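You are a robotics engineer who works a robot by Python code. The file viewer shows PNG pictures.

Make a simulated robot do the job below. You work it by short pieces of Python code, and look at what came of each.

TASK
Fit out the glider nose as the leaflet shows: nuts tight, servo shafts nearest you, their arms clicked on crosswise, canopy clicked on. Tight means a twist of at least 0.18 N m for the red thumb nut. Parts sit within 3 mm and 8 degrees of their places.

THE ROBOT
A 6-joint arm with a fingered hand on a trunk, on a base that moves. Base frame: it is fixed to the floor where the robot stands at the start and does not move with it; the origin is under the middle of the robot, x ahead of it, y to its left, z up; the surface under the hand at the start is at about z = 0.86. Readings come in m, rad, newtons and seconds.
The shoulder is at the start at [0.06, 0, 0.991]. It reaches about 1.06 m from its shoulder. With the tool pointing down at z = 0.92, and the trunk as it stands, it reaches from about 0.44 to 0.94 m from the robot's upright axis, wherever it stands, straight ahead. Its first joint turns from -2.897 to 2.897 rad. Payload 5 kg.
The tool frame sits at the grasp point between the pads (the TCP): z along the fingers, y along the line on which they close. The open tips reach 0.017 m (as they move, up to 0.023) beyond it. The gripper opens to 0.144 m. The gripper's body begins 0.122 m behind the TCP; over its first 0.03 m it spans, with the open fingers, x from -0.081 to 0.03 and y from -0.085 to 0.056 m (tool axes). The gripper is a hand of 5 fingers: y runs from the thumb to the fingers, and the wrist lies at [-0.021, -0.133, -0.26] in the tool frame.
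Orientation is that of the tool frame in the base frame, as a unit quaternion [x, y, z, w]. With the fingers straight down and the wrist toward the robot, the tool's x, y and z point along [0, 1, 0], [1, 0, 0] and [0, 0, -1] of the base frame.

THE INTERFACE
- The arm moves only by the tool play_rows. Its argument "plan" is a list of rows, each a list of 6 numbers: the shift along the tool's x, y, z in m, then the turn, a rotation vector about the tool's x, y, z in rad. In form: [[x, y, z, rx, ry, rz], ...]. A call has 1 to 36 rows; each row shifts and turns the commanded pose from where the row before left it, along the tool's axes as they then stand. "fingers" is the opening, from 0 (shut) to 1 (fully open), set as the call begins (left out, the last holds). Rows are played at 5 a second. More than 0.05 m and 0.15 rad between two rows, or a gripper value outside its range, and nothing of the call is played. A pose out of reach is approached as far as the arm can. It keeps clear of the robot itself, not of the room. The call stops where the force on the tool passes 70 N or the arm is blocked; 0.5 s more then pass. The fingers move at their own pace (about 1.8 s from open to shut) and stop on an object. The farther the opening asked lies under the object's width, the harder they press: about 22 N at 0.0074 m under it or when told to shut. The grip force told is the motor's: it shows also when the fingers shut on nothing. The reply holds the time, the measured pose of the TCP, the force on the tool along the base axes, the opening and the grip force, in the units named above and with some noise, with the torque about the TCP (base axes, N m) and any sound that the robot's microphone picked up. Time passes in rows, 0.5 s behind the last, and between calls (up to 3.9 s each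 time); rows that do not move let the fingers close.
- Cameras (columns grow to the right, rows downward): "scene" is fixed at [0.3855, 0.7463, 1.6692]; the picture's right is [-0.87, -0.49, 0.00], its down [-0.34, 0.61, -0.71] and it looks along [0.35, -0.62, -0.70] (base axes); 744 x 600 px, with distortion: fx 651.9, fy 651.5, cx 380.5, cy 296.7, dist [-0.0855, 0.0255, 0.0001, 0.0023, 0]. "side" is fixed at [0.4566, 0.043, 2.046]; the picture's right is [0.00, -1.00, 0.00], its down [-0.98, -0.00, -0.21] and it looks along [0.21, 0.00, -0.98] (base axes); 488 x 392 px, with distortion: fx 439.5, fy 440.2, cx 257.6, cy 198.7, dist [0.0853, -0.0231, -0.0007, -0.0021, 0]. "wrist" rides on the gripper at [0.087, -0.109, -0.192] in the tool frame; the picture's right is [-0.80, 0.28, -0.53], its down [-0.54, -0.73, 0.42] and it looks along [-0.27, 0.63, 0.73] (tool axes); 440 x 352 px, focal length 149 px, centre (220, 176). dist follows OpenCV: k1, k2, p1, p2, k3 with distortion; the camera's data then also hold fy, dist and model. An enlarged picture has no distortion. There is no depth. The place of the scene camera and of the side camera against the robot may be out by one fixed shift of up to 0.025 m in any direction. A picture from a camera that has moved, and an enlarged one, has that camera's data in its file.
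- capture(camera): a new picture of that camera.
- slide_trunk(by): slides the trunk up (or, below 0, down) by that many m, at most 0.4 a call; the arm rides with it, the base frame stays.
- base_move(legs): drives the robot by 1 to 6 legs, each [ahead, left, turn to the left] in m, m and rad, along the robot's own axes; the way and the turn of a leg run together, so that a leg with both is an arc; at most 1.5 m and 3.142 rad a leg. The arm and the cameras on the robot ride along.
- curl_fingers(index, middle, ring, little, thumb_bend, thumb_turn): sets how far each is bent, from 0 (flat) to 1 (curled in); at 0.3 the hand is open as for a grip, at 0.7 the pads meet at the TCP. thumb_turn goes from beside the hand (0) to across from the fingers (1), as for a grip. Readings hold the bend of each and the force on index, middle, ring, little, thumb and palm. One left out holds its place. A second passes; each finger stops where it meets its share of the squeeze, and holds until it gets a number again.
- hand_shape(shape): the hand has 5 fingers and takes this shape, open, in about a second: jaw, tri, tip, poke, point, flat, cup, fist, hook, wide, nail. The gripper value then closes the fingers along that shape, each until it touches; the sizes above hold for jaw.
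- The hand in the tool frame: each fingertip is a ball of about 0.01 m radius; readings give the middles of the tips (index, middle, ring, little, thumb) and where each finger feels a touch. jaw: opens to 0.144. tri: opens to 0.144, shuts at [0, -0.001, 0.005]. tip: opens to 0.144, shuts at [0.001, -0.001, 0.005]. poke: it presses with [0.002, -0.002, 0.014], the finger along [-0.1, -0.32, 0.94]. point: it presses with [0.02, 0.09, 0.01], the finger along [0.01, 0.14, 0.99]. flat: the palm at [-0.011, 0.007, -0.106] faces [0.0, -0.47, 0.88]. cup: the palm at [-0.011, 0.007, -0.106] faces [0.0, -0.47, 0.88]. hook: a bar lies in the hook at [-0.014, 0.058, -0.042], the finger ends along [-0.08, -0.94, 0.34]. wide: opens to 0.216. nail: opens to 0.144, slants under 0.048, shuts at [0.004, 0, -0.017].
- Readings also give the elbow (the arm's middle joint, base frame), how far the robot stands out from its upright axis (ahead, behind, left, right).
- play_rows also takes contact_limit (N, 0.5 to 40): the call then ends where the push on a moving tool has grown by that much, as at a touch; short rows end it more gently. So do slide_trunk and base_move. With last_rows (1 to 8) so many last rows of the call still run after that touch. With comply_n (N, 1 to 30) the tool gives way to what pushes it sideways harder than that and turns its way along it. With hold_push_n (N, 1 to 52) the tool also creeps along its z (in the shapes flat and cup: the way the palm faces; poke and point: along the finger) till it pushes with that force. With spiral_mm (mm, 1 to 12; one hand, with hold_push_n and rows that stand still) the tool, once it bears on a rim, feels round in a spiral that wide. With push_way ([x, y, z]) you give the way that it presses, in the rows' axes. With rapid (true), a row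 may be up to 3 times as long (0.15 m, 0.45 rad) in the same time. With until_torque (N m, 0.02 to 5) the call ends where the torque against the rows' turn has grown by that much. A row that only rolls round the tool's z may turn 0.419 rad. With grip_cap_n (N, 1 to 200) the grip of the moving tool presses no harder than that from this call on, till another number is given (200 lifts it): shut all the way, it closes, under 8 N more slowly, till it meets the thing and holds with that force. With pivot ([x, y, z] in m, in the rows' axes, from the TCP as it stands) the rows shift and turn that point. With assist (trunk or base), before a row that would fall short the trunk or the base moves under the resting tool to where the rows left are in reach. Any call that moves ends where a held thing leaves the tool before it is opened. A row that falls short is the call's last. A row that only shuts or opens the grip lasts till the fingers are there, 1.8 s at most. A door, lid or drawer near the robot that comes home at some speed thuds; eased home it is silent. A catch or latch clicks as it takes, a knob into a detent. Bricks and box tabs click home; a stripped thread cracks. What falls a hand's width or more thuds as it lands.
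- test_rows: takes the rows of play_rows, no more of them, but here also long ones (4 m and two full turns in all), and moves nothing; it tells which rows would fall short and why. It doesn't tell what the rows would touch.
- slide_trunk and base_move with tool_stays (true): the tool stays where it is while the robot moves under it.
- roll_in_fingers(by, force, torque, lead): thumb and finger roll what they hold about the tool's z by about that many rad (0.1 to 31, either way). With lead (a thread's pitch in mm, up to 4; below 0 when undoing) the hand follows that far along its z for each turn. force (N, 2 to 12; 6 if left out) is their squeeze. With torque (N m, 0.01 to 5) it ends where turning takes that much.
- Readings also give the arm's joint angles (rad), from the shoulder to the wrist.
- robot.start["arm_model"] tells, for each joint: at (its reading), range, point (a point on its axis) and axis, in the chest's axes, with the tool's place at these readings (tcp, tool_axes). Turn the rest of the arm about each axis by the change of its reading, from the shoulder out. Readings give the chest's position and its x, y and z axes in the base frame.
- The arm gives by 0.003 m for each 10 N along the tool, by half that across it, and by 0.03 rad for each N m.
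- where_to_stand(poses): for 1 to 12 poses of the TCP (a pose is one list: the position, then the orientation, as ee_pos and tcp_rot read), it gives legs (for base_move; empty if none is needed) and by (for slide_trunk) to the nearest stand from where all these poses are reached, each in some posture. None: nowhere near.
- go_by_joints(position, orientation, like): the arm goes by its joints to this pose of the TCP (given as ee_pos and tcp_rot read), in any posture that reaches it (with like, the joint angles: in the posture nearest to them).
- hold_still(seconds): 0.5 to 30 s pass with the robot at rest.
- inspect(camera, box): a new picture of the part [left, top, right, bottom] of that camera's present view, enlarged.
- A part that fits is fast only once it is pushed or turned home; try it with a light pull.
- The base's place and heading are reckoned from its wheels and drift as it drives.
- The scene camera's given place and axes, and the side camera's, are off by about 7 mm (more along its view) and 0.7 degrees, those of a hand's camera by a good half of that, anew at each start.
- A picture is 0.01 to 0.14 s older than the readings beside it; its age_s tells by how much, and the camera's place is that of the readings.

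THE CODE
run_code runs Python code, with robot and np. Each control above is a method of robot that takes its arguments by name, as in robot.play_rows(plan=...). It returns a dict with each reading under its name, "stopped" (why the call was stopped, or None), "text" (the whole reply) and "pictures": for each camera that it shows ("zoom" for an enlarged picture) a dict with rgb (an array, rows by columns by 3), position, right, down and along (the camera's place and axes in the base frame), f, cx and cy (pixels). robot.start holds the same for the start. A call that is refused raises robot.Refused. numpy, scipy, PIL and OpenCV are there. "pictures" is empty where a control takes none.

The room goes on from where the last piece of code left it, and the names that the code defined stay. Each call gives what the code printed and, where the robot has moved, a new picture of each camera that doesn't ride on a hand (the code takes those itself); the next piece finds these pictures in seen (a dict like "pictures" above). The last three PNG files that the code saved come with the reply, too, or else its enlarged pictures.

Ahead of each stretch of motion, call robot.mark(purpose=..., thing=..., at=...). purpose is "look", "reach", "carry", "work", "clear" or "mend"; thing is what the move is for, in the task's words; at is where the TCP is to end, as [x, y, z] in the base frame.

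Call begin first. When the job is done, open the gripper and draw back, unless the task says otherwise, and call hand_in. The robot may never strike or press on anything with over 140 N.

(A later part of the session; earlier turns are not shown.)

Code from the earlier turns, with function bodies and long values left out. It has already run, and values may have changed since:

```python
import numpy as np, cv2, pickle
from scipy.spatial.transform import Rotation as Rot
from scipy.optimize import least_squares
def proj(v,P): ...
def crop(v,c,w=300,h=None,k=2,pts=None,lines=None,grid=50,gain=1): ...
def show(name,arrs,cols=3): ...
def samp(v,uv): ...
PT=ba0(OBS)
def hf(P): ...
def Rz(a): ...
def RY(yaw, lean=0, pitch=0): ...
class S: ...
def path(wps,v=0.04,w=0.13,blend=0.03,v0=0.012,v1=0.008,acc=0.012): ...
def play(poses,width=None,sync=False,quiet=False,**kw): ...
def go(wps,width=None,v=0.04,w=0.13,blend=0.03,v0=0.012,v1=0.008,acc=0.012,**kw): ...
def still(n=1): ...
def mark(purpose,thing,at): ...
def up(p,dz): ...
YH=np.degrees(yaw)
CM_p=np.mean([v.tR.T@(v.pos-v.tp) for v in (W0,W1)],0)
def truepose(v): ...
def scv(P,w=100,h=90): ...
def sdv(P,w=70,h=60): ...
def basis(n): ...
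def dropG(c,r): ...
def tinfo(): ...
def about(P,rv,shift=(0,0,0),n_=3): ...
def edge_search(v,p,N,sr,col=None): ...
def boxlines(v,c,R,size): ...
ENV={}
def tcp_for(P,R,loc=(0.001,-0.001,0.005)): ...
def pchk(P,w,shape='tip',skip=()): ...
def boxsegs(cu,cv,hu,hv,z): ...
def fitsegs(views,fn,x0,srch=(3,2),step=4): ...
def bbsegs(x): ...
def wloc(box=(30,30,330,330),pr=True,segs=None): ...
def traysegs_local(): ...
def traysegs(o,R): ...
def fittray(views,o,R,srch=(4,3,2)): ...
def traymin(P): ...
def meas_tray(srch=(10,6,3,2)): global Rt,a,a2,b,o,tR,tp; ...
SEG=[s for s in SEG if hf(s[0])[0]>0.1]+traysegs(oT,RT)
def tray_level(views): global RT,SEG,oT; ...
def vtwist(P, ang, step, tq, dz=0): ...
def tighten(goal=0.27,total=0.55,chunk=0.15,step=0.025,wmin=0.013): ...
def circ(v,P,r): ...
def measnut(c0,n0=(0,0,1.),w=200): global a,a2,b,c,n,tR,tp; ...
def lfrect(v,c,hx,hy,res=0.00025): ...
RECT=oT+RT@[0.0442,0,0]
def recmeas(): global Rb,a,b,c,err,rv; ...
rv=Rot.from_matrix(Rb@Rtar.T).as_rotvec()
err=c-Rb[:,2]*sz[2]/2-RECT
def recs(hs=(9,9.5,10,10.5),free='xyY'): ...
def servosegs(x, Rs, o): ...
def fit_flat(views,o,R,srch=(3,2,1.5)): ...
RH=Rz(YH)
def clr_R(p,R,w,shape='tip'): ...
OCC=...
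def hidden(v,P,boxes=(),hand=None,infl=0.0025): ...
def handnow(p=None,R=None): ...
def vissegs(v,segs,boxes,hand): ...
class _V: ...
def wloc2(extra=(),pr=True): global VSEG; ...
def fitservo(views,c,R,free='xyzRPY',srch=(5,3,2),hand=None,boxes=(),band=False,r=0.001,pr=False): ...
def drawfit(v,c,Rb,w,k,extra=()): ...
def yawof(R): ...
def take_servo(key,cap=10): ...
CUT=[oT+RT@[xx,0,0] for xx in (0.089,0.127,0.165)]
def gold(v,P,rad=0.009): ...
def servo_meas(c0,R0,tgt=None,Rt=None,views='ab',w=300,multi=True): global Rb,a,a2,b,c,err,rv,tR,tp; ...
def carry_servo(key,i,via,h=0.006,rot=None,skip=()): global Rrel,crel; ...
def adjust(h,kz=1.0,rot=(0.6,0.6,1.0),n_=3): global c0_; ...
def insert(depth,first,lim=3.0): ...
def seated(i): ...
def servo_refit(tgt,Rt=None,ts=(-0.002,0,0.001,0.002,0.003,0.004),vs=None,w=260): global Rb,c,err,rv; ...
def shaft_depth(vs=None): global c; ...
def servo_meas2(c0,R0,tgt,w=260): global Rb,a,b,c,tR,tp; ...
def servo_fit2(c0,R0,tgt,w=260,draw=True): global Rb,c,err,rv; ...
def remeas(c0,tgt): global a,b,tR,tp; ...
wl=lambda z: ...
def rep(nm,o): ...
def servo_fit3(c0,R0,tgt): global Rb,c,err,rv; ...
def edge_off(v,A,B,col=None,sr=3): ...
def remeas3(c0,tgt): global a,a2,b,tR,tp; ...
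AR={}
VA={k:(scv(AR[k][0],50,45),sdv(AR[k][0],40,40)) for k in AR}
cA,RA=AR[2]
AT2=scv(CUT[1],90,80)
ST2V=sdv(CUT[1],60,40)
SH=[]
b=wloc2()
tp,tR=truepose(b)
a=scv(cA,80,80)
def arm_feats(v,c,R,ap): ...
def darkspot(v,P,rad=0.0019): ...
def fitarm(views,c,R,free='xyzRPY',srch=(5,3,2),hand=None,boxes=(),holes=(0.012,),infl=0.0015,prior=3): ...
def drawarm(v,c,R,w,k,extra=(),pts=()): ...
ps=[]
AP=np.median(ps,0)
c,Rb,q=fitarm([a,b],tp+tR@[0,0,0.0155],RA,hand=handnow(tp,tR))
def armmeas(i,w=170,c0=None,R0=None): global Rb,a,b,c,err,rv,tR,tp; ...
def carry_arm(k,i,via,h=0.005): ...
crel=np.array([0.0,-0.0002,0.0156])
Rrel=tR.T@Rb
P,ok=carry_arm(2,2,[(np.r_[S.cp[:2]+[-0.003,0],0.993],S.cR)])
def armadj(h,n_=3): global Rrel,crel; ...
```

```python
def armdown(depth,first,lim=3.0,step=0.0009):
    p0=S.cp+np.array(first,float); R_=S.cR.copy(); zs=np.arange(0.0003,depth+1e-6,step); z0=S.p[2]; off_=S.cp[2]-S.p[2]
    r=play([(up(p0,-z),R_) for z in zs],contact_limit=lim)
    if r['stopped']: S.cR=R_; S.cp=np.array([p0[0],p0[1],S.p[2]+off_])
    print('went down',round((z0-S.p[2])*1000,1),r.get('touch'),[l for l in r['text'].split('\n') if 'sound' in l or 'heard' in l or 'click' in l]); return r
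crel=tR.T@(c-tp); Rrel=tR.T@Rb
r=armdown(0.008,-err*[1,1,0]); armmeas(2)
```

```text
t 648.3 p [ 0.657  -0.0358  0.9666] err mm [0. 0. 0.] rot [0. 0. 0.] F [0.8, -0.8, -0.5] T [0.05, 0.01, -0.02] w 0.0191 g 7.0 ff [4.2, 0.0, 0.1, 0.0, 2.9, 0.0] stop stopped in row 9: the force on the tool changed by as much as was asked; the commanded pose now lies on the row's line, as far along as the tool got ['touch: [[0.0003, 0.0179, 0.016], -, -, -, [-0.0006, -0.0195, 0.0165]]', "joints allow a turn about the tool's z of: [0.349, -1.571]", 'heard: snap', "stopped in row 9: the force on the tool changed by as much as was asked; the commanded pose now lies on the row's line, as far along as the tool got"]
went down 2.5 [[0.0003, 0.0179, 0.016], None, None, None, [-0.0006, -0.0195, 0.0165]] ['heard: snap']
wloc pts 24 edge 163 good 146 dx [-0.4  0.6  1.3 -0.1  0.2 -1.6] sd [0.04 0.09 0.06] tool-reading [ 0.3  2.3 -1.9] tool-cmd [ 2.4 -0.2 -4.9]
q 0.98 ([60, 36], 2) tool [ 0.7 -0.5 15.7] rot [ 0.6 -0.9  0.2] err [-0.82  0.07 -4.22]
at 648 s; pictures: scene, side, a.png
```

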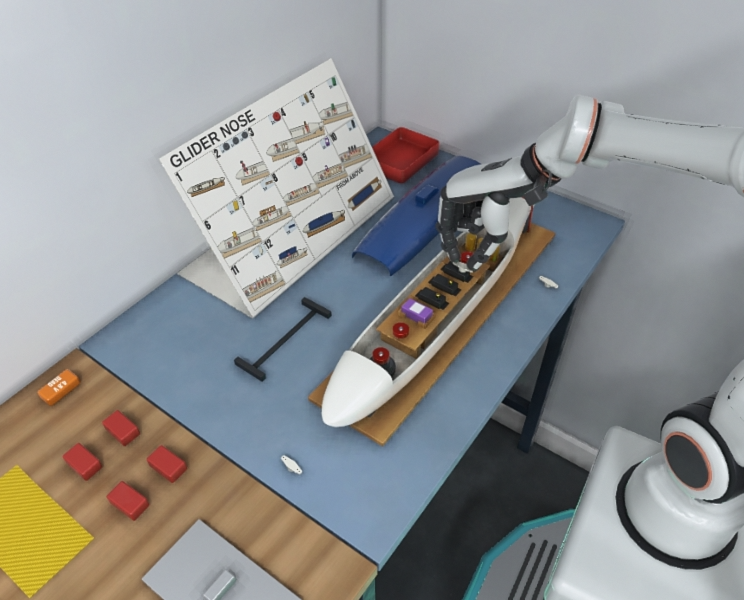

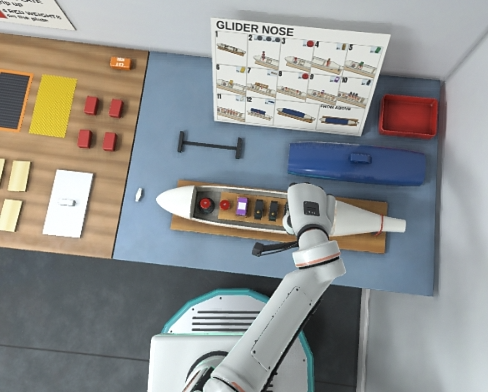

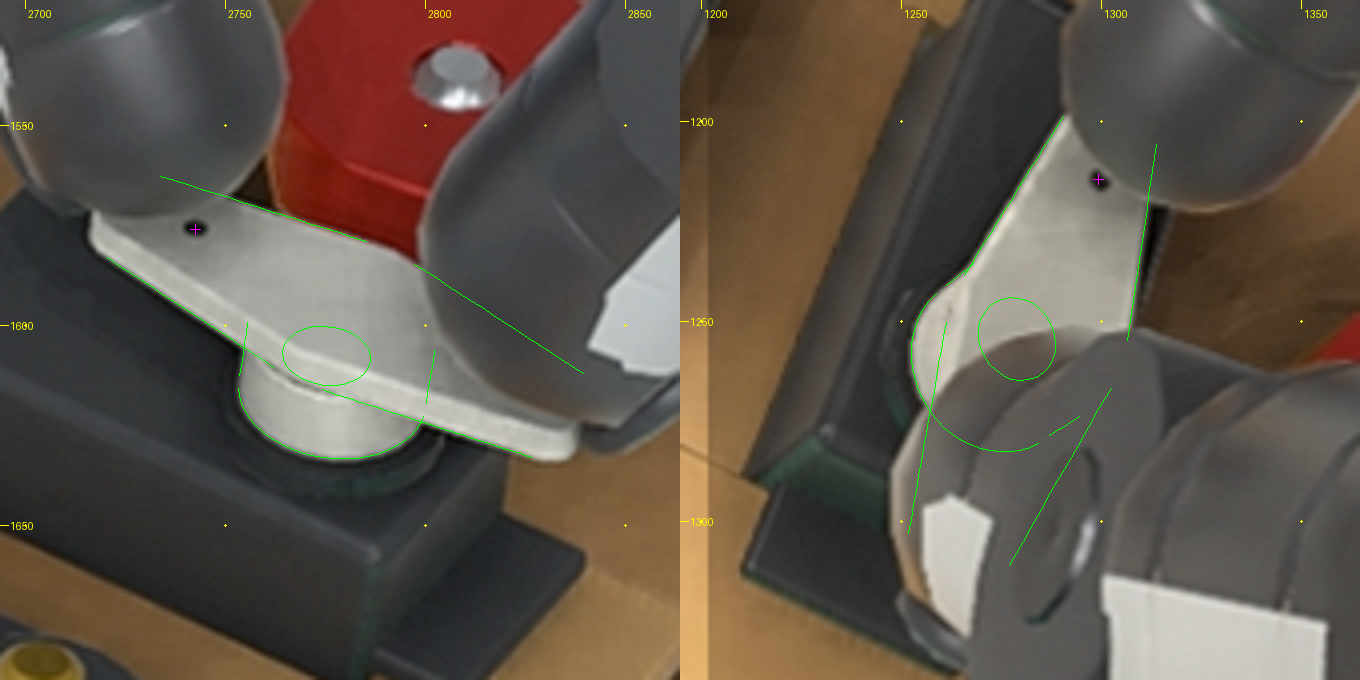

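```python
mark('work','white servo arm',S.p)
a_seat=a; p0=S.cp.copy()
r=play([(up(p0,-z),S.cR) for z in (0.0007,0.0014,0.002,0.002)]); print(r.get('touch'),r.get('heard'))
armmeas(2)
r=play([(up(p0,z),S.cR) for z in (-0.0005,0.001,0.0022)]); print(r.get('touch'),r.get('heard'))
armmeas(2)
P_=up(CUT[2],0.012)
show('a.png',[crop(v,proj(v,P_),240,k=2.8,gain=1.5,lines=boxlines(v,*seated(2))) for v in (a_seat,scv(P_,60,60))],2)
```

```text
t 649.6 p [ 0.6572 -0.0366  0.9644] err mm [ 2.3 -3.3 -3.2] rot [ 7. -3.  4.] F [1.1, 2.0, 3.3] T [0.01, -0.12, 0.01] w 0.0194 g 9.1 ff [6.7, 0.1, 0.0, 0.0, 4.4, 0.1] stop None ['touch: [[0.0007, 0.0197, 0.0161], -, -, -, [0.0, -0.0189, 0.0161]]', "joints allow a turn about the tool's z of: [0.349, -1.571]"]
[[0.0007, 0.0197, 0.0161], None, None, None, [0.0, -0.0189, 0.0161]] None
wloc pts 24 edge 165 good 147 dx [ 0.8  1.   1.3 -0.2  2.6 -1.8] sd [0.04 0.09 0.06] tool-reading [-0.1  3.  -0.4] tool-cmd [ 2.2 -0.3 -3.6]
q 0.96 ([60, 37], 2) tool [ 0.8 -0.  15.5] rot [ 0.7 -0.1 -0. ] err [-0.62  0.06 -4.7 ]
t 650.7 p [ 0.6563 -0.0344  0.9679] err mm [ 1.4 -1.1 -3.9] rot [ 5. -1.  1.] F [0.3, 0.0, -0.4] T [-0.01, 0.0, 0.02] w 0.0178 g 4.3 ff [1.7, 0.0, 0.0, 0.0, 1.0, 0.0] stop None ['touch: [[0.0001, 0.0189, 0.0156], -, -, -, [-0.0013, -0.0196, 0.0157]]', "joints allow a turn about the tool's z of: [0.349, -1.571]"]
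[[0.0001, 0.0189, 0.0156], None, None, None, [-0.0013, -0.0196, 0.0157]] None
wloc pts 24 edge 165 good 146 dx [ 0.1  1.1  0.9  1.6  1.1 -3.3] sd [0.04 0.09 0.06] tool-reading [ 0.7  0.9 -0.5] tool-cmd [ 2.1 -0.2 -4.4]
q 0.98 ([58, 35], 2) tool [ 0.6 -0.3 16.1] rot [ 0.9 -1.4  0. ] err [-0.94  0.   -1.87]
at 651 s; pictures: scene, side, a.png
```

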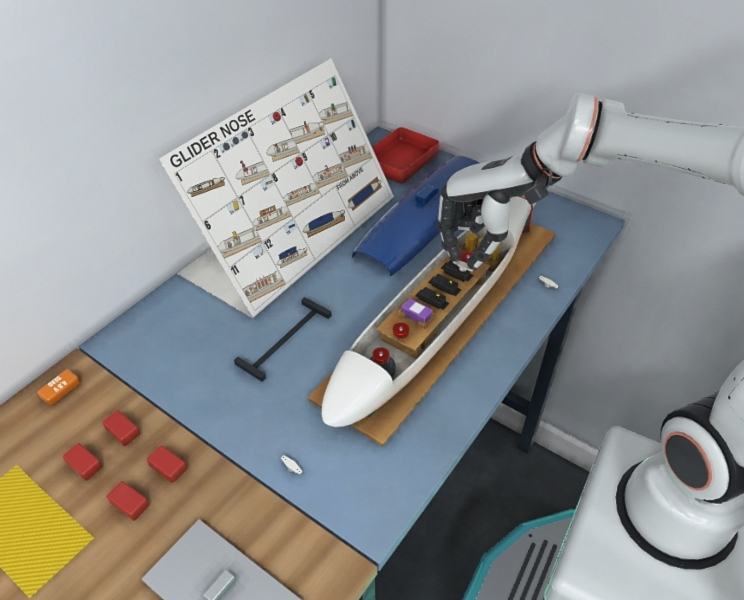

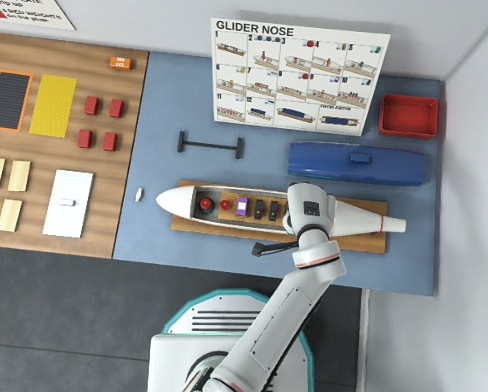

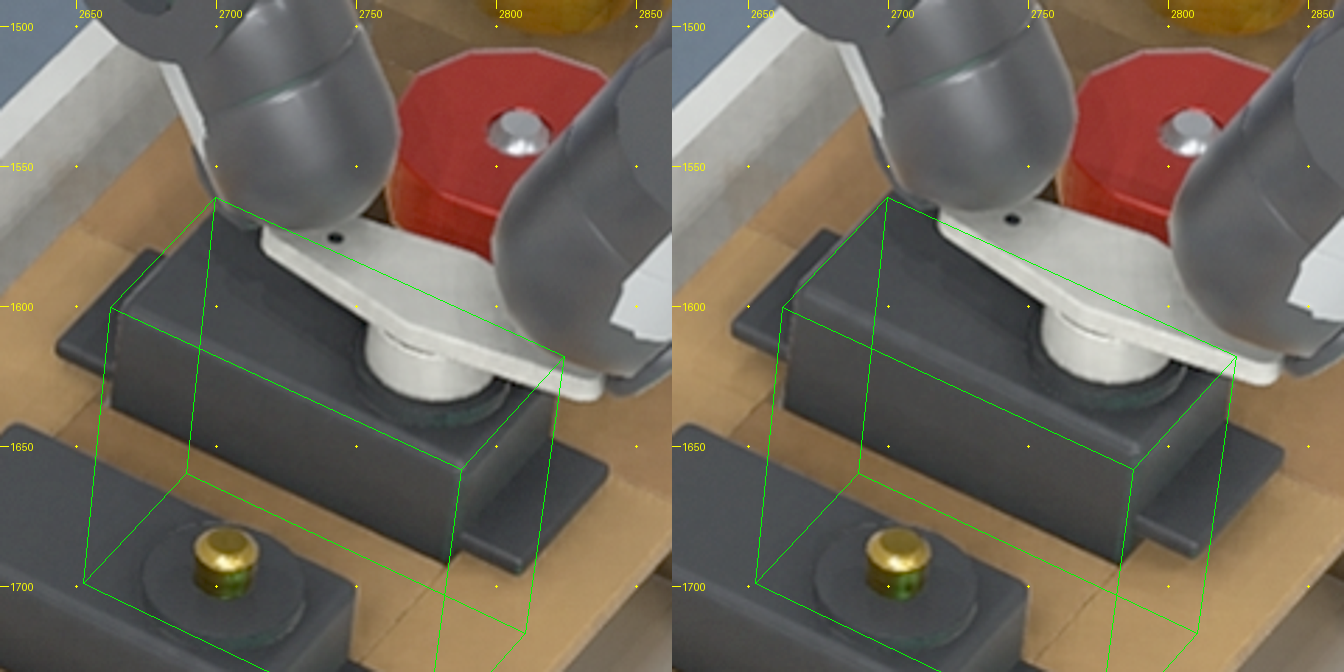

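```python
def arm_release(p0):
    r=play([(up(p0,z),S.cR) for z in (0.0008,-0.0006,-0.0012)]); 
    mark('clear','white servo arm',up(S.p,0.03))
    r=play(still(1),width=0.024,grip_cap_n=200,quiet=True)
arm_release(p0)
def armocc(i): OCC['arm%d'%i]=(up(SH[i],0),RH,np.array([0.038,0.013,0.01])); ENV['armon%d'%i]=OCC['arm%d'%i]
armocc(2)
cA,RA=AR[3]; Rg=RY(yawof(RA),8); PINA=np.array([0.0003,-0.0012,0.0154]); CO=np.array([-0.0015,0.0005,0.0023])
pg=tcp_for(cA,Rg,PINA)+CO
mark('reach','second white servo arm',pg)
P=path([(up(S.cp,0.028),S.cR),(np.r_[pg[:2]+[0,0.02],0.99],Rg),(np.r_[pg[:2],0.94],Rg),(up(pg,0.012),Rg)],v0=0.006,v1=0.006); ok=pchk(P,0.024,skip=('armon2',))
if ok: r=play(P,width=0.0215); tinfo()
b=wloc2(); tp,tR=truepose(b); a=scv(cA,80,80)
c,Rb,q=fitarm([a,b],cA,RA,'xyY',hand=handnow(tp,tR),holes=(0.016,0.012)); print(c-cA,q,(tR.T@(cA-tp)*1000).round(1))
at_=scv(SH[2],60,60); st_=sdv(SH[2]); c_,R_,q=fitarm([at_,st_],up(SH[2],0.0045),RH,holes=(0.016,0.012,-0.012,-0.016)); print('arm on rear servo',(RH.T@(c_-SH[2])*1000).round(2),np.degrees(RH.T@Rot.from_matrix(R_@RH.T).as_rotvec()).round(1),q)
show('a.png',[drawarm(a,cA,RA,240,2),drawarm(b,cA,RA,240,2),crop(at_,proj(at_,up(CUT[2],0.012)),240,k=2,gain=1.5,lines=boxlines(at_,*seated(2)))],3)
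```

```text
t 651.6 p [ 0.6579 -0.0365  0.9644] err mm [ 3.  -3.2 -4. ] rot [ 5. -1.  1.] F [1.7, 0.1, 2.0] T [0.05, -0.04, 0.0] w 0.0184 g 4.0 ff [1.6, 0.0, 0.1, 0.0, 1.3, 0.0] stop None ['touch: [[0.0002, 0.019, 0.0155], -, -, -, [-0.0005, -0.018, 0.0156]]', "joints allow a turn about the tool's z of: [0.349, -1.571]"]
rows 11 clear ((15, 'sv2', 0), 0) every row is in reach
t 653.6 p [ 0.6573 -0.0357  0.9704] err mm [0. 0. 0.] rot [0. 0. 0.] F [0.2, -0.4, 0.3] T [0.02, 0.0, -0.03] w 0.0212 g 0.0 ff [0.0, 0.0, 0.1, 0.0, 0.1, 0.0] stop stopped in row 3: the held thing left the tool; the commanded pose is now the measured one ["joints allow a turn about the tool's z of: [4.363, -1.571]", 'stopped in row 3: the held thing left the tool; the commanded pose is now the measured one']
  tips [[0.0011, 0.0205, 0.0056], [0.0005, -0.0219, 0.004]]
wloc pts 24 edge 147 good 133 dx [ 0.1  0.6 -0.3  0.5  0.8 -2.5] sd [0.04 0.09 0.06] tool-reading [ 0.2  0.8 -1.6] tool-cmd [ 0.2  0.8 -1.6]
[-0.      0.0001  0.    ] 0.945054945054945 [-143.4 -106.2   85. ]
arm on rear servo [-0.53  0.05  4.5 ] [ 0.8 -0.  -0. ] 0.8848484848484849
at 654 s; pictures: scene, side, a.png
```

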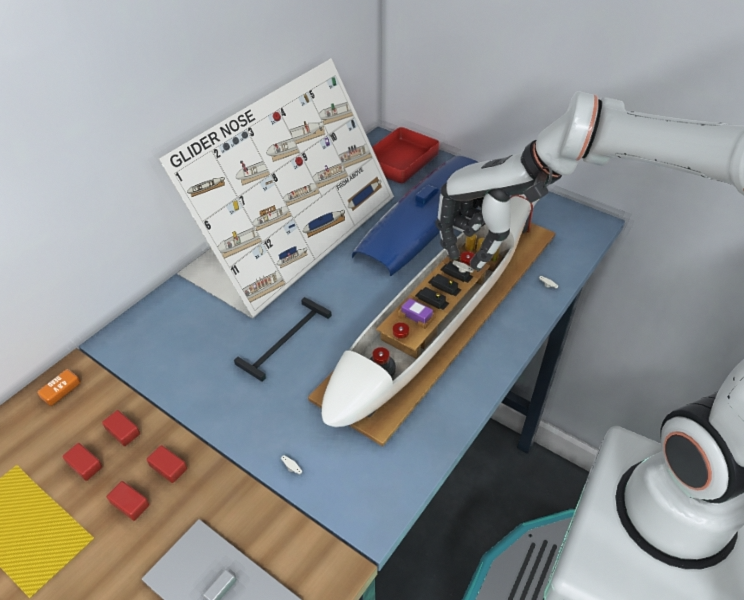

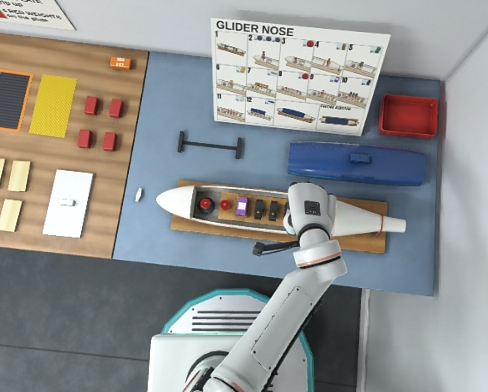

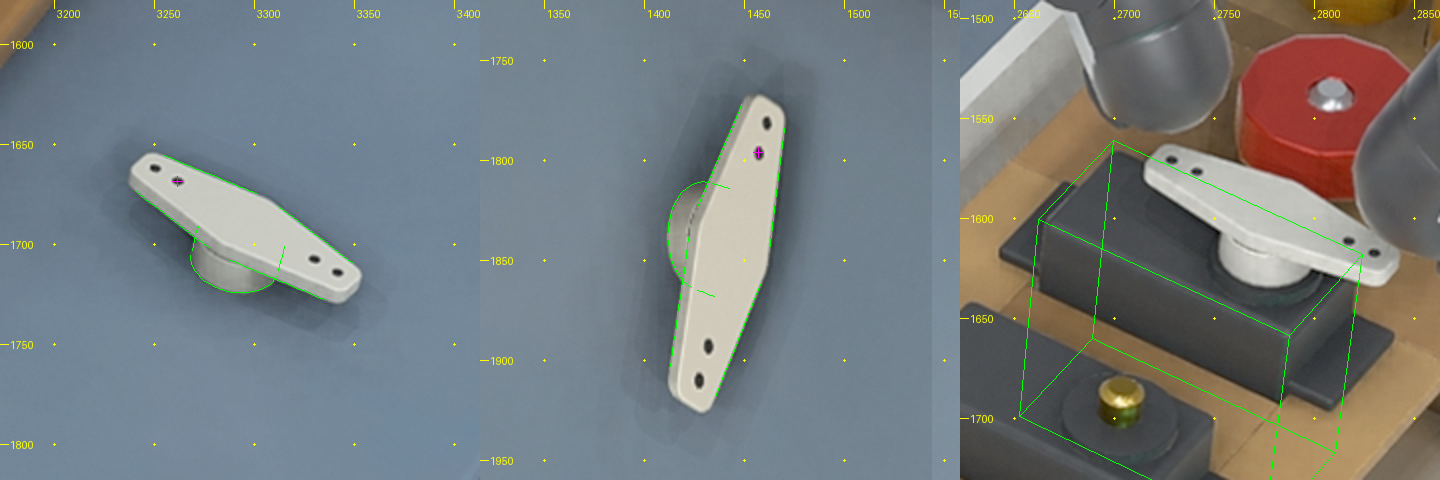

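```python
CO=np.array([0.0005,-0.0005,0.0016]); pg=tcp_for(cA,Rg,PINA)+CO
mark('reach','second white servo arm',pg)
P=path([(up(S.cp,0.022),S.cR),(np.r_[pg[:2]+[0,0.02],0.99],Rg),(np.r_[pg[:2],0.94],Rg),(up(pg,0.010),Rg)],v0=0.008,v1=0.006); ok=pchk(P,0.024,skip=('armon2',))
if ok: r=play(P); tinfo()
def arm_down(k):
    global b,a,tp,tR
    cA,RA=AR[k]
    b=wloc2(); tp,tR=truepose(b); d=cA-(tp+tR@PINA); print('d',d*1000); p1=S.cp+d
    r=go([(p1+[0,0,0.005],S.cR),(p1+[0,0,0.0003],S.cR)],v=0.004,blend=0.002,v0=0.003,v1=0.0015); tinfo(); print(r.get('touch'))
    b=wloc2(); tp,tR=truepose(b); a=scv(cA,80,80); print('arm in tool',(tR.T@(cA-tp)*1000).round(1))
    show('a.png',[drawarm(v,cA,RA,220,3) for v in (a,b)],2)
if not r['stopped']: arm_down(3)
```

```text
rows 11 clear ((15, 'tail', 7), 8) every row is in reach
t 656.2 p [ 0.5379 -0.1579  0.8942] err mm [-0.1 -0.4 -0.1] rot [ 4. -1.  2.] F [0.5, 0.9, 0.7] T [0.0, -0.03, -0.02] w 0.0212 g 0.2 ff [0.0, 0.0, 0.1, 0.0, 0.1, 0.0] stop None ["joints allow a turn about the tool's z of: [0.349, -1.396]"]
  tips [[0.0011, 0.0205, 0.0056], [0.0005, -0.0219, 0.004]]
wloc pts 12 edge 181 good 158 dx [ 0.3  0.2  1.6  2.7  0.5 -1.8] sd [0.07 0.13 0.14] tool-reading [-0.9  1.4  0. ] tool-cmd [-1.   1.1 -0.1]
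d [  0.5248  -0.6723 -11.5593]
t 657.4 p [ 0.5387 -0.158   0.883 ] err mm [ 0.2  0.2 -0. ] rot [3. 0. 2.] F [0.8, -0.1, 1.9] T [0.03, 0.0, 0.02] w 0.0213 g 0.0 ff [0.4, 0.0, 0.0, 0.1, 0.9, 0.0] stop None ['touch: [[0.0008, 0.0156, 0.0139], -, -, -, [-0.0004, -0.0223, 0.014]]', "joints allow a turn about the tool's z of: [0.349, -1.396]"]
  tips [[0.0011, 0.0205, 0.0056], [0.0005, -0.0219, 0.004]]
[[0.0008, 0.0156, 0.0139], None, None, None, [-0.0004, -0.0223, 0.014]]
wloc pts 8 edge 41 good 29 dx [-0.9  1.6 -0.6  2.8 -0.4 -0.7] sd [0.2  0.14 0.29] tool-reading [-0.4  0.9 -0.6] tool-cmd [-0.2  1.1 -0.7]
arm in tool [ 0.1 -2.  15.1]
at 657 s; pictures: scene, side, a.png
```

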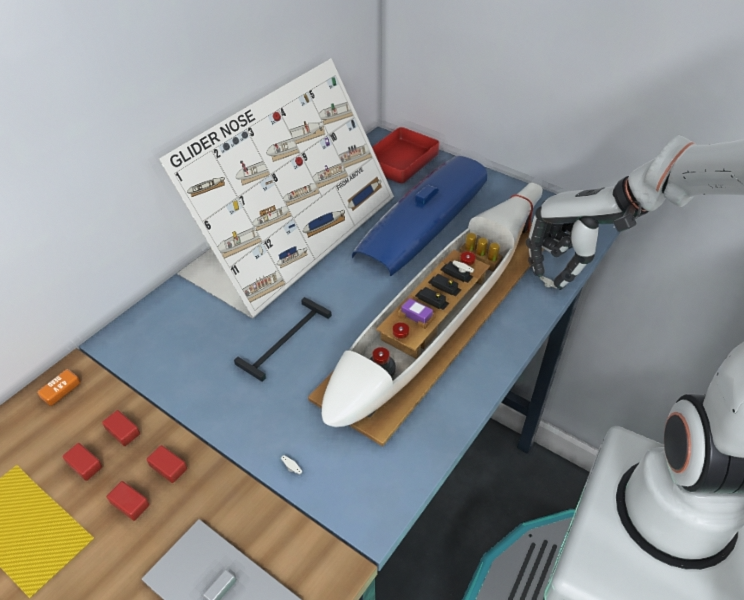

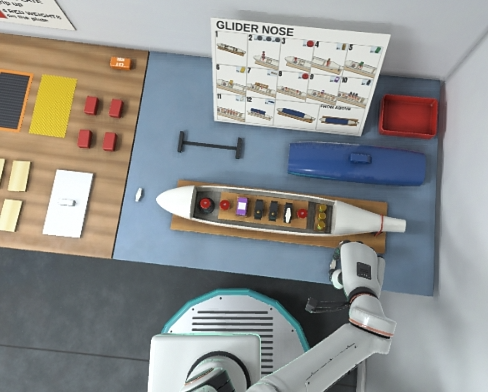

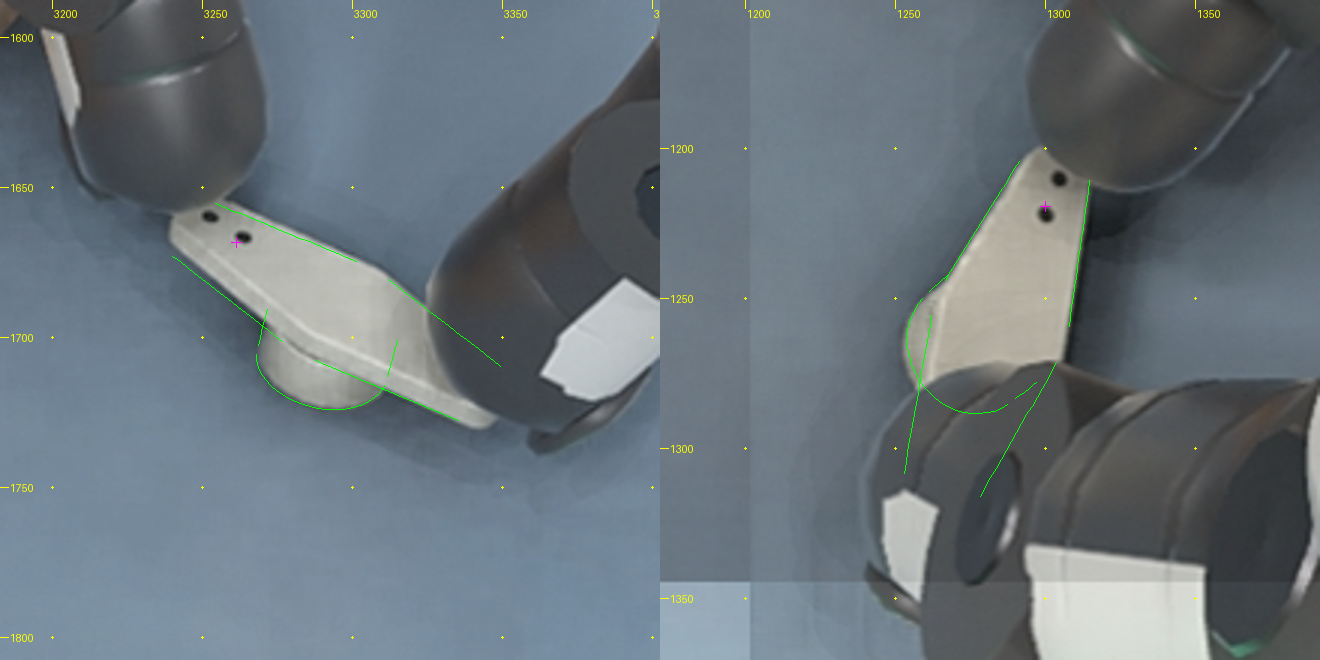

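```python
def arm_close(dz,dy=0):
    p=S.cp+[0,0,dz]+S.cR@[0,dy,0]
    r=play([(S.cp*0.4+p*0.6,S.cR)]+[(p,S.cR)]*5,width=0.004,grip_cap_n=9); tinfo(); print(r.get('touch'))
    t=r.get('touch'); return bool(t and t[0] and t[4] and t[0][1]-t[4][1]>0.0355 and min(t[0][2],t[4][2])>0.0148)
def arm_lift(k):
    global b,a,tp,tR,c,Rb
    r=play([(up(S.cp,z),S.cR) for z in (0.0015,0.004,0.007)]); print(r.get('touch'))
    b=wloc2(); tp,tR=truepose(b); a=scv(AR[k][0],80,80)
    c,Rb,q=fitarm([a,b],tp+tR@[0.0005,-0.0003,0.0156],AR[k][1],hand=handnow(tp,tR)); print(q,fitarm.n,len(fitarm.Hs),'risen',round((c[2]-AR[k][0][2])*1000,1),(tR.T@(c-tp)*1000).round(2),np.degrees(AR[k][1].T@Rot.from_matrix(Rb@AR[k][1].T).as_rotvec()).round(1))
    show('a.png',[drawarm(v,c,Rb,180,3.6) for v in (a,b)],2)
if arm_close(0.0009,-0.0005):
    mark('carry','second white servo arm',up(SH[1],0.017)); arm_lift(3)
else:
    b=wloc2(); a=scv(cA,80,80); show('a.png',[drawarm(v,cA,RA,220,3) for v in (a,b)],2)
```

```text
t 659.1 p [ 0.5382 -0.1578  0.8834] err mm [ 0.2  0.3 -0.5] rot [0. 1. 2.] F [-1.3, -1.2, 2.3] T [-0.04, 0.05, -0.02] w 0.0118 g 8.6 ff [8.4, 0.1, 0.0, 0.0, 8.8, 0.0] stop None ['mean force: [-0.47, -0.01, 2.51]', 'touch: [[-0.0012, 0.0165, 0.0171], -, -, -, [-0.001, -0.0198, 0.0177]]', "joints allow a turn about the tool's z of: [0.349, -1.396]"]
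  tips [[0.0021, 0.0162, 0.0064], [0.0014, -0.017, 0.0042]]
[[-0.0012, 0.0165, 0.0171], None, None, None, [-0.001, -0.0198, 0.0177]]
t 660.2 p [ 0.5386 -0.1584  0.8909] err mm [ 0.6 -0.3 -0. ] rot [ 2. -1.  2.] F [-1.1, -0.3, 0.5] T [0.02, 0.01, -0.07] w 0.0098 g 4.0 ff [3.6, 0.0, 0.0, 0.0, 3.7, 0.0] stop None ['touch: [[-0.001, 0.0178, 0.0171], -, -, -, [-0.0023, -0.0186, 0.0162]]', "joints allow a turn about the tool's z of: [0.349, -1.396]"]
[[-0.001, 0.0178, 0.0171], None, None, None, [-0.0023, -0.0186, 0.0162]]
wloc pts 7 edge 185 good 161 dx [-0.8  1.7  0.9 -0.   2.6 -1.5] sd [0.16 0.16 0.34] tool-reading [-1.3  1.5 -0.7] tool-cmd [-0.7  1.2 -0.7]
1.0 [53, 22] 1 risen 6.2 [-0.53 -0.81 16.62] [0.2 0.1 0.1]
at 660 s; pictures: scene, side, a.png
```

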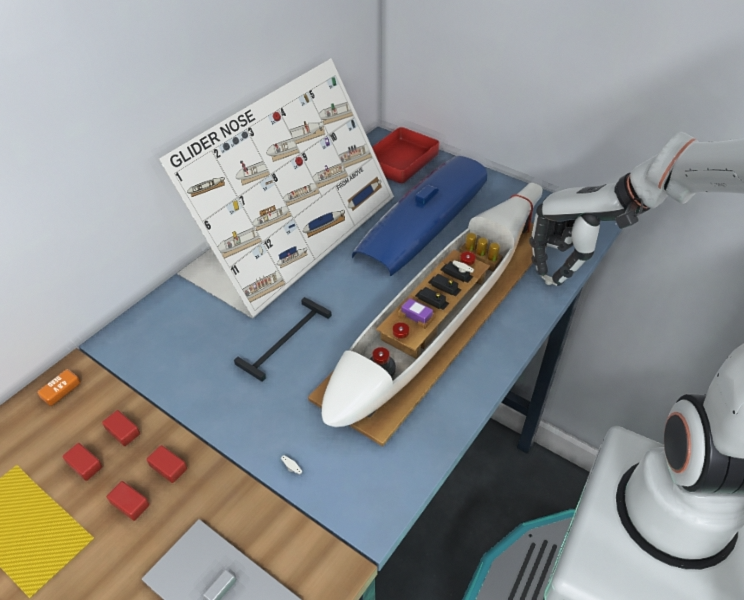

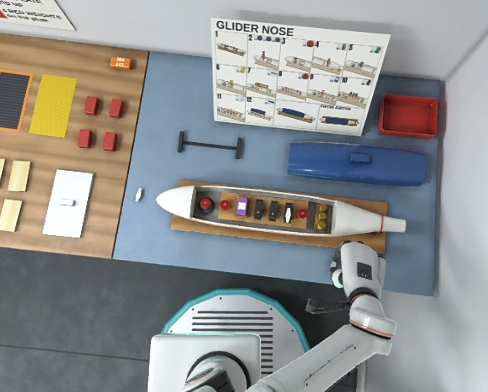

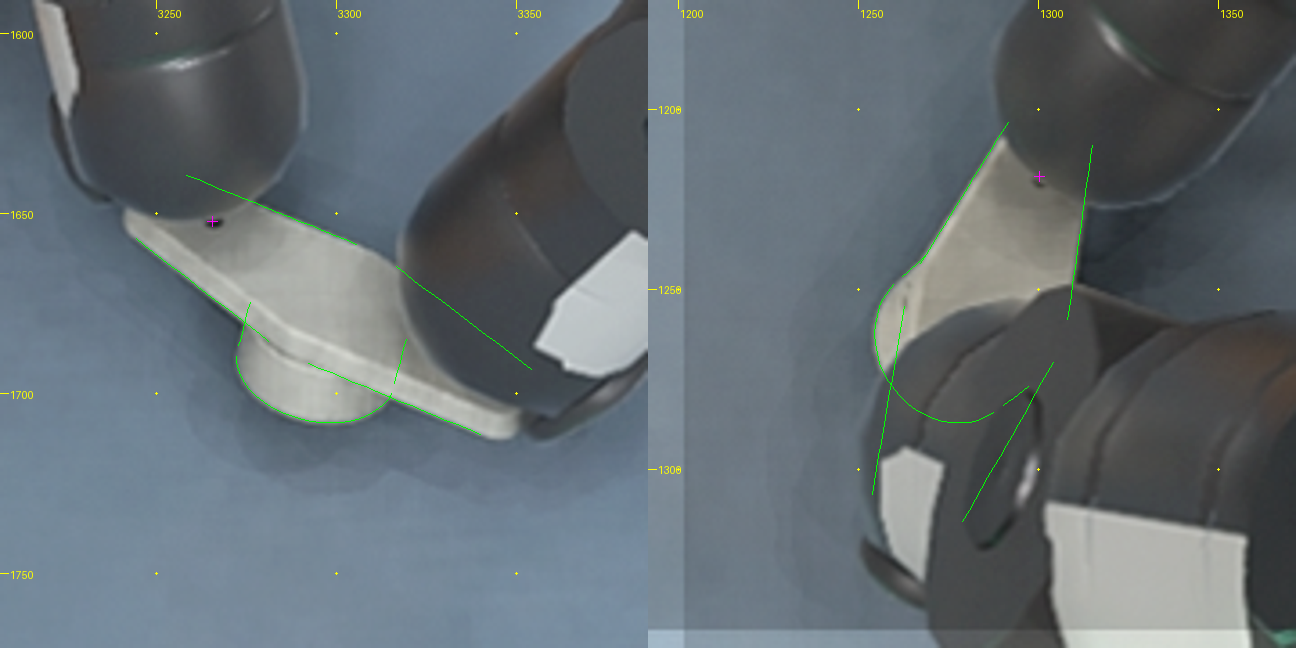

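```python
COA=np.array([0.0,-0.0007,0.0012])
def carry_arm(k,i,via,h=0.005,thing='white servo arm'):
    for s in 'abcd': PT.pop('arm%d%s'%(k,s),None)
    dropG(AR[k][0],0.021)
    Rn=Rz(YH-yawof(S.cR@Rrel))@S.cR
    pt=up(SH[i],h+0.009)-Rn@crel+COA
    mark('carry',thing,up(pt,-h-0.005))
    wps=[(w_[0],w_[1] if w_[1] is not None else Rn) for w_ in via]+[(up(pt,0.022),Rn),(pt,Rn)]
    P=path(wps,v=0.028,v0=0.008,acc=0.007,v1=0.005,blend=0.02); ok=pchk(P,0.016,skip=('hull','hull2','board'))
    print([tuple((hf(p+R_@crel-[0,0,0.010])*1000).round().astype(int).tolist()) for p,R_ in P]); return P,ok
crel=tR.T@(c-tp); Rrel=tR.T@Rb
P,ok=carry_arm(3,1,[(np.r_[S.cp[:2]+[-0.002,0],0.995],S.cR)],thing='second white servo arm')
if ok:
    r=play(P); print(r.get('touch')); armmeas(1)
    if np.linalg.norm(err[:2])<0.004 and 0.002<err[2]<0.009:
        armadj(0.001); armmeas(1)
```

```text
rows 16 clear ((17, 'sv1', 0), 15) every row is in reach
[(-116, -303, 872), (-117, -303, 886), (-117, -303, 906), (-117, -303, 932), (-117, -302, 957), (-110, -290, 968), (-97, -268, 969), (-83, -246, 969), (-69, -224, 970), (-56, -202, 970), (-42, -180, 971), (-29, -158, 971), (-17, -138, 970), (-11, -129, 964), (-10, -128, 954), (-10, -128, 950)]
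t 663.9 p [0.6639 0.0052 0.9738] err mm [ 1.3  0.6 -2.3] rot [-2.  1. -1.] F [-0.6, -0.7, -0.1] T [0.02, 0.03, 0.0] w 0.0105 g 4.5 ff [3.1, 0.1, 0.0, 0.1, 3.2, 0.0] stop None ['touch: [[-0.0017, 0.017, 0.0169], -, -, -, [-0.0014, -0.0191, 0.0166]]', "joints allow a turn about the tool's z of: [4.189, -1.571]"]
[[-0.0017, 0.017, 0.0169], None, None, None, [-0.0014, -0.0191, 0.0166]]
wloc pts 16 edge 163 good 128 dx [-0.9  1.2 -0.8  1.2 -2.5 -3.6] sd [0.11 0.15 0.44] tool-reading [-0.3  1.9 -0.9] tool-cmd [ 1.1  2.5 -3.2]
q 0.9 ([50, 24], 2) tool [ 0.7 -1.4 14.4] rot [ 1.4 -0.7 -1. ] err [0.35 3.11 5.31]
t 664.8 p [0.6626 0.0018 0.9714] err mm [ 0.5  0.1 -0.4] rot [ 1. -1. -4.] F [1.0, 0.5, -0.3] T [0.01, 0.02, 0.03] w 0.0104 g 3.8 ff [3.0, 0.1, 0.1, 0.0, 3.3, 0.1] stop None ['touch: [[-0.0017, 0.0177, 0.0165], -, -, -, [-0.0004, -0.0192, 0.0174]]', "joints allow a turn about the tool's z of: [4.189, -1.571]"]
wloc pts 17 edge 163 good 119 dx [-1.2  2.4  0.1 -0.6 -4.5 -3.5] sd [0.11 0.16 0.45] tool-reading [ 0.4  1.1 -1.3] tool-cmd [ 0.9  1.2 -1.8]
q 0.86 ([53, 23], 2) tool [ 0.8 -1.4 14.3] rot [ 1.4 -0.3  0. ] err [ 0.01 -1.18  2.63]
at 665 s; pictures: scene, side, a.png
```

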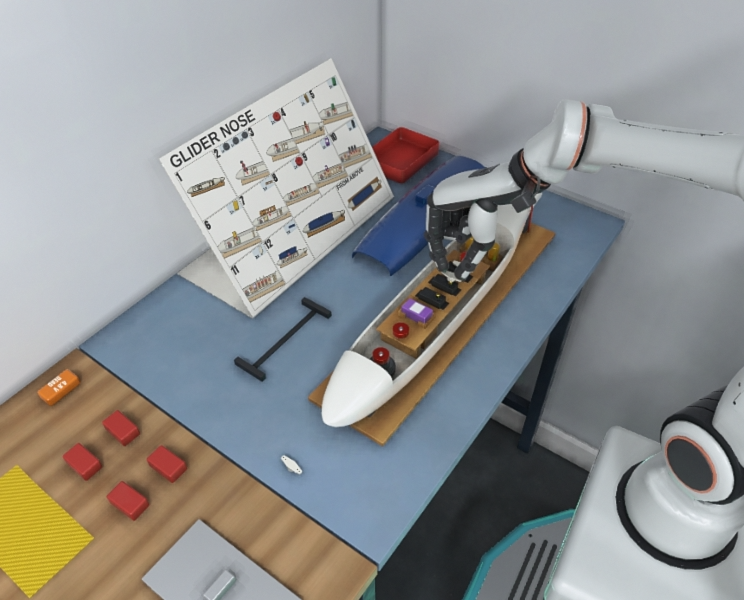

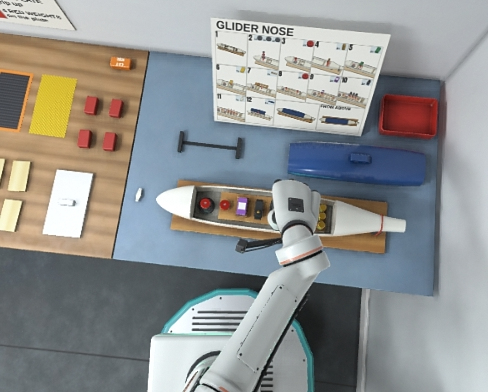

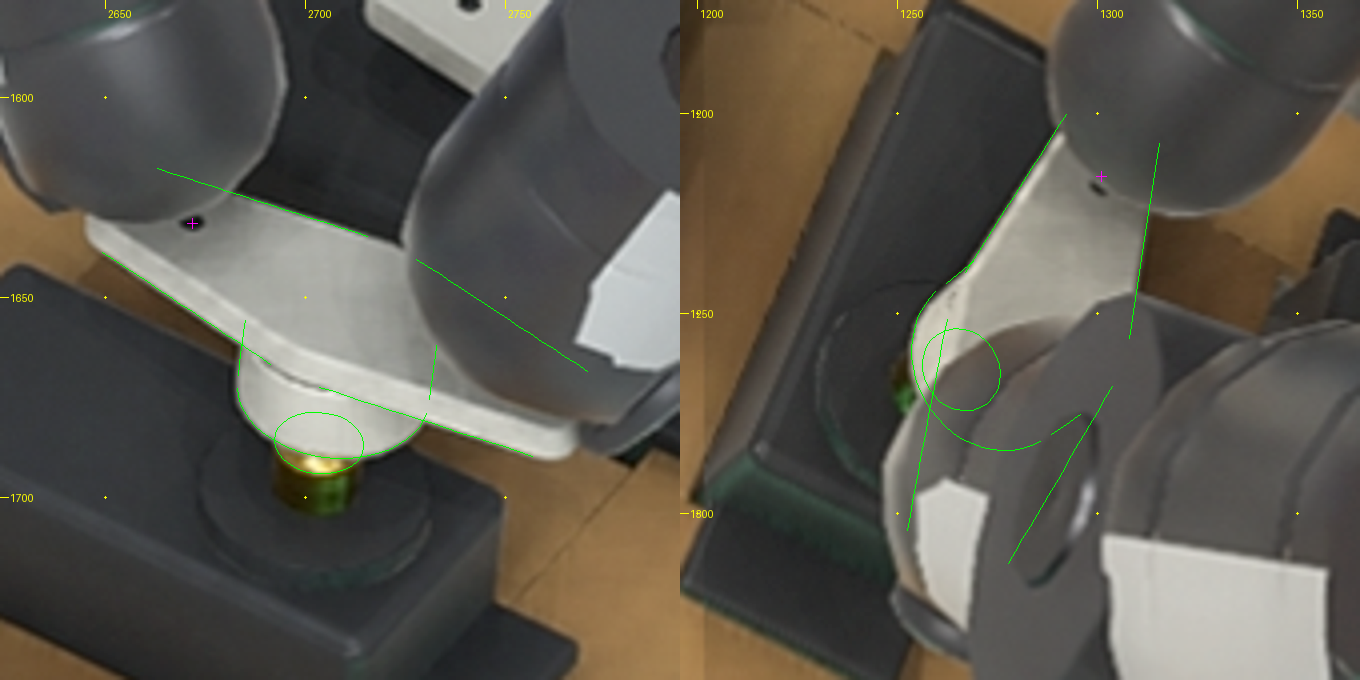

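```python
def quadsegs(Ps): return [(Ps[i],Ps[(i+1)%4]) for i in range(4)]
def labsegs(x): return quadsegs([up(RECT,0.018)+x[:3]+RH@Rz(np.degrees(x[5]*10))@[su*(0.0088+x[3]),sv*(0.0084+x[4]),0] for su,sv in ((1,1),(1,-1),(-1,-1),(-1,1))])
vA=scv(up(RECT,0.018),60,60); vS=ST2V if False else sdv(up(RECT,0.018))
x,q=fitsegs([vA,vS],labsegs,[0.0008,-0.0008,0,0,0,0],(6,3,2),step=3); print(x*1000,q); LAB=labsegs(x)
def lugsegs(i,x=(0,0,0)):
    o=CUT[i]+RH@np.array([x[0],x[1],0.0025+x[2]]); out=[]
    for s in (1,-1):
        out+=[(o+RH@[s*0.0268,-0.008,0],o+RH@[s*0.0268,0.008,0])] if s==1 else [(o+RH@[-0.0268,-0.008,-0.0025],o+RH@[-0.0268,0.008,-0.0025])]
        out+=[(o+RH@[s*0.021,0.0087,-0.0025],o+RH@[s*0.026,0.0087,-0.0025])]
    out+=[(CUT[i]+RH@[-0.019,0.0102,0],CUT[i]+RH@[0.019,0.0102,0])]
    return out
for i in range(3):
    x,q=fitsegs([AT2],lambda x:lugsegs(i,(x[0],x[1],0)),[0,0],(3,2),step=3); print(i,x*1000,q); globals()['LUG%d'%i]=lugsegs(i,(x[0],x[1],0))
EXSEG=LAB+LUG0+LUG1+LUG2
def wloc2(extra=(),pr=True):
    v=_V(); v.pos=S.p+S.R@CM_p
    bx=[(c_,R_,s_+0.003) for c_,R_,s_ in list(OCC.values())+list(extra)]; hd=handnow()
    own=[(up(CUT[i],0.0066),RH,np.array([0.0385,0.0185,0.012])) for i in range(3)]+[o for k,o in OCC.items() if k.startswith('arm')]+list(extra)
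    global VSEG
    VSEG=vissegs(v,SEG,bx,hd)+vissegs(v,EXSEG,own,hd); return wloc(pr=pr,segs=VSEG)
armmeas(1,c0=c,R0=Rb)
show('b.png',[crop(b,proj(b,up(CUT[0],0.01)),560,k=2,gain=1.3,lines=[proj(b,s) for s in VSEG],pts=[proj(b,SH[0])])],1)
```

```text
[ 0.852  -1.232   0.1461  0.0691  0.7818 -0.2317] 1.0
0 [ 0.1922 -0.2678] 0.32941176470588235
1 [ 0.1661 -0.2627] 0.38095238095238093
2 [ 0.4771 -0.4701] 0.7407407407407407
wloc pts 17 edge 204 good 171 dx [-0.6  1.6  2.7 -0.7  1.  -1.9] sd [0.06 0.08 0.16] tool-reading [-0.1  0.5  0.7] tool-cmd [0.5 0.6 0.3]
q 0.93 ([54, 25], 2) tool [-0.6 -0.1 17.8] rot [ 1.3 -0.3 -0.1] err [ 0.86 -2.76  1.01]
at 665 s; pictures: a.png, b.png
```

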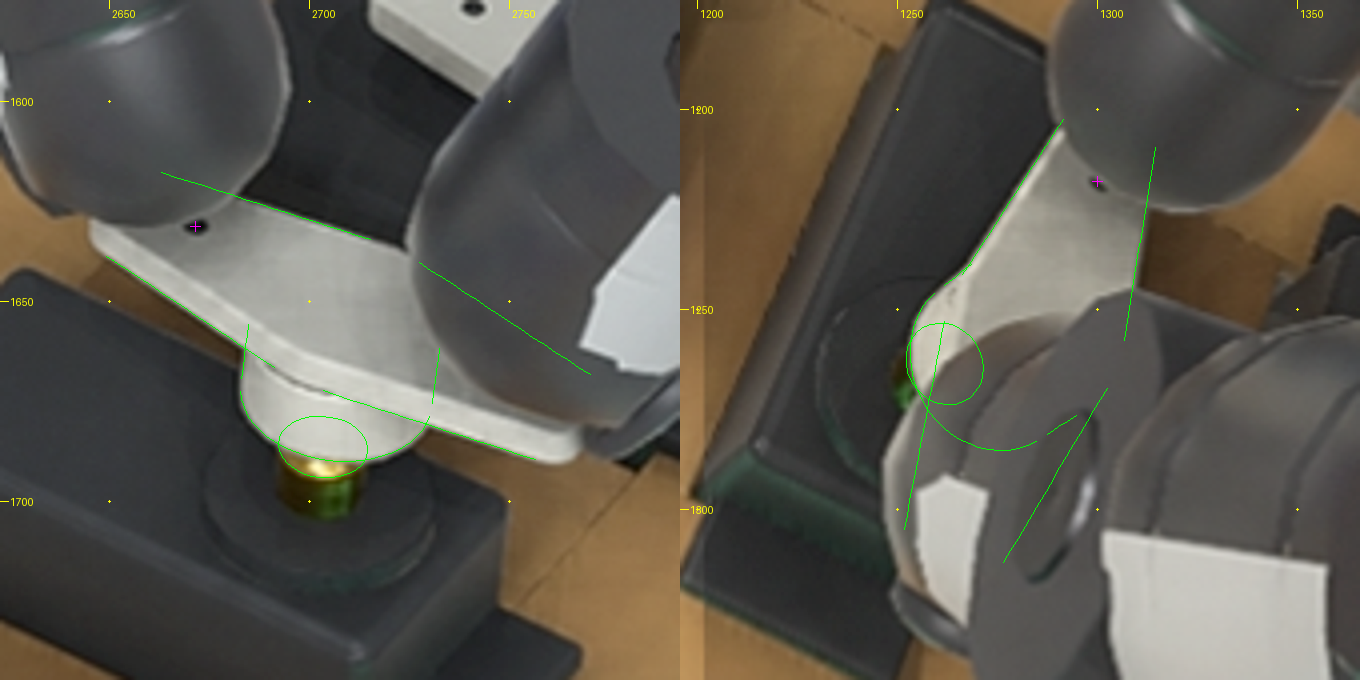

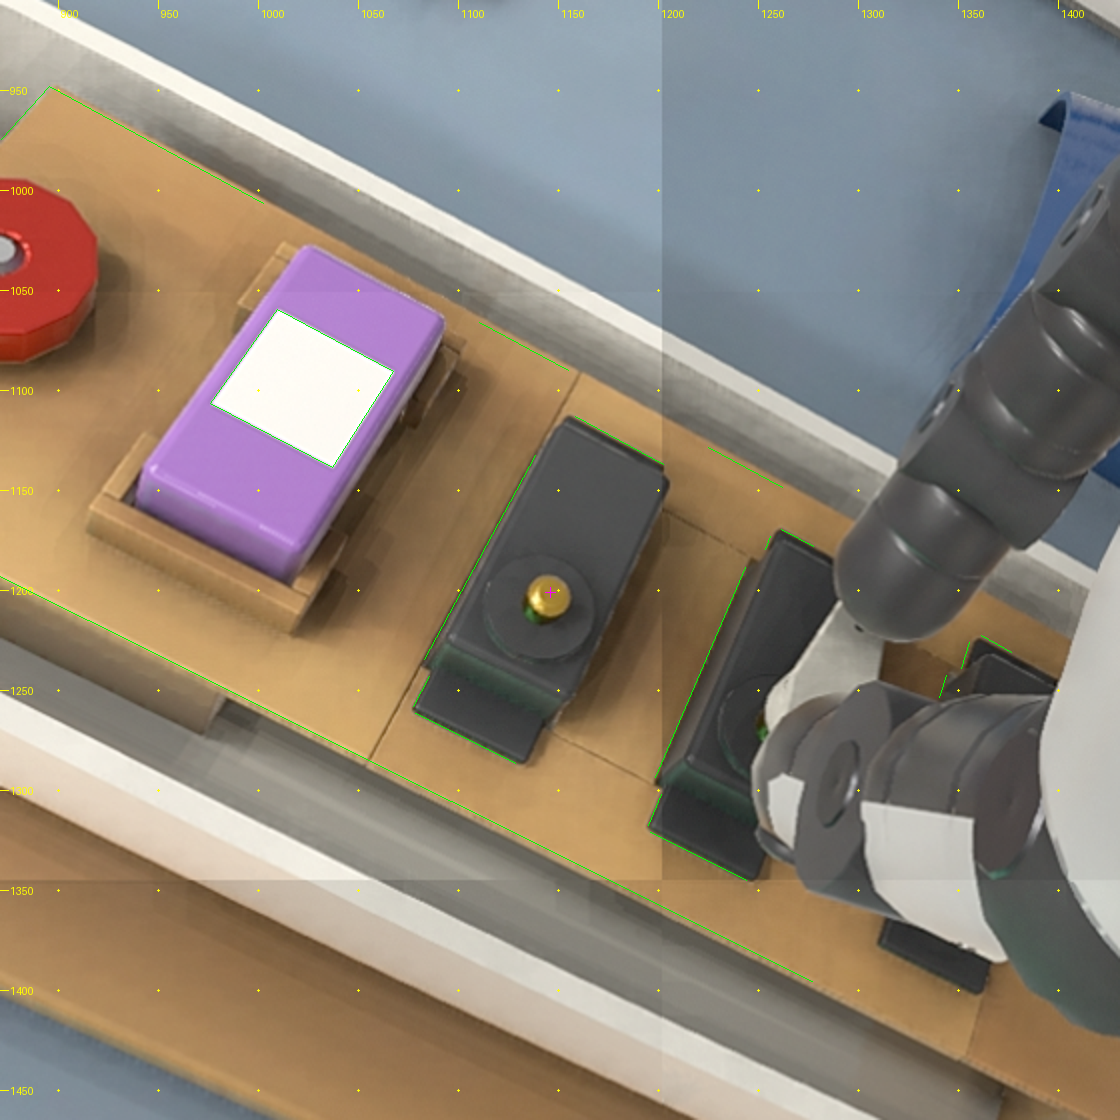

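```python
th=np.linspace(0,2*np.pi,60)
def rg(P,r,dz): return P+np.c_[r*np.cos(th),r*np.sin(th),0*th+dz]
pics=[]
for v,i,w in ((b,1,90),(b,0,90),(a,1,100)):
    L=[proj(v,rg(SH[i],0.0078,-0.0047)),proj(v,rg(SH[i],0.003,-0.0047)),proj(v,rg(SH[i],0.0029,-0.0009))]
    pics+=[crop(v,proj(v,up(SH[i],-0.004)),w,k=480/w,gain=2.2,grid=10),crop(v,proj(v,up(SH[i],-0.004)),w,k=480/w,gain=2.2,lines=L,grid=10)]
show('a.png',pics[0::2]+pics[1::2],3)
```

```text
at 665 s; pictures: a.png
```

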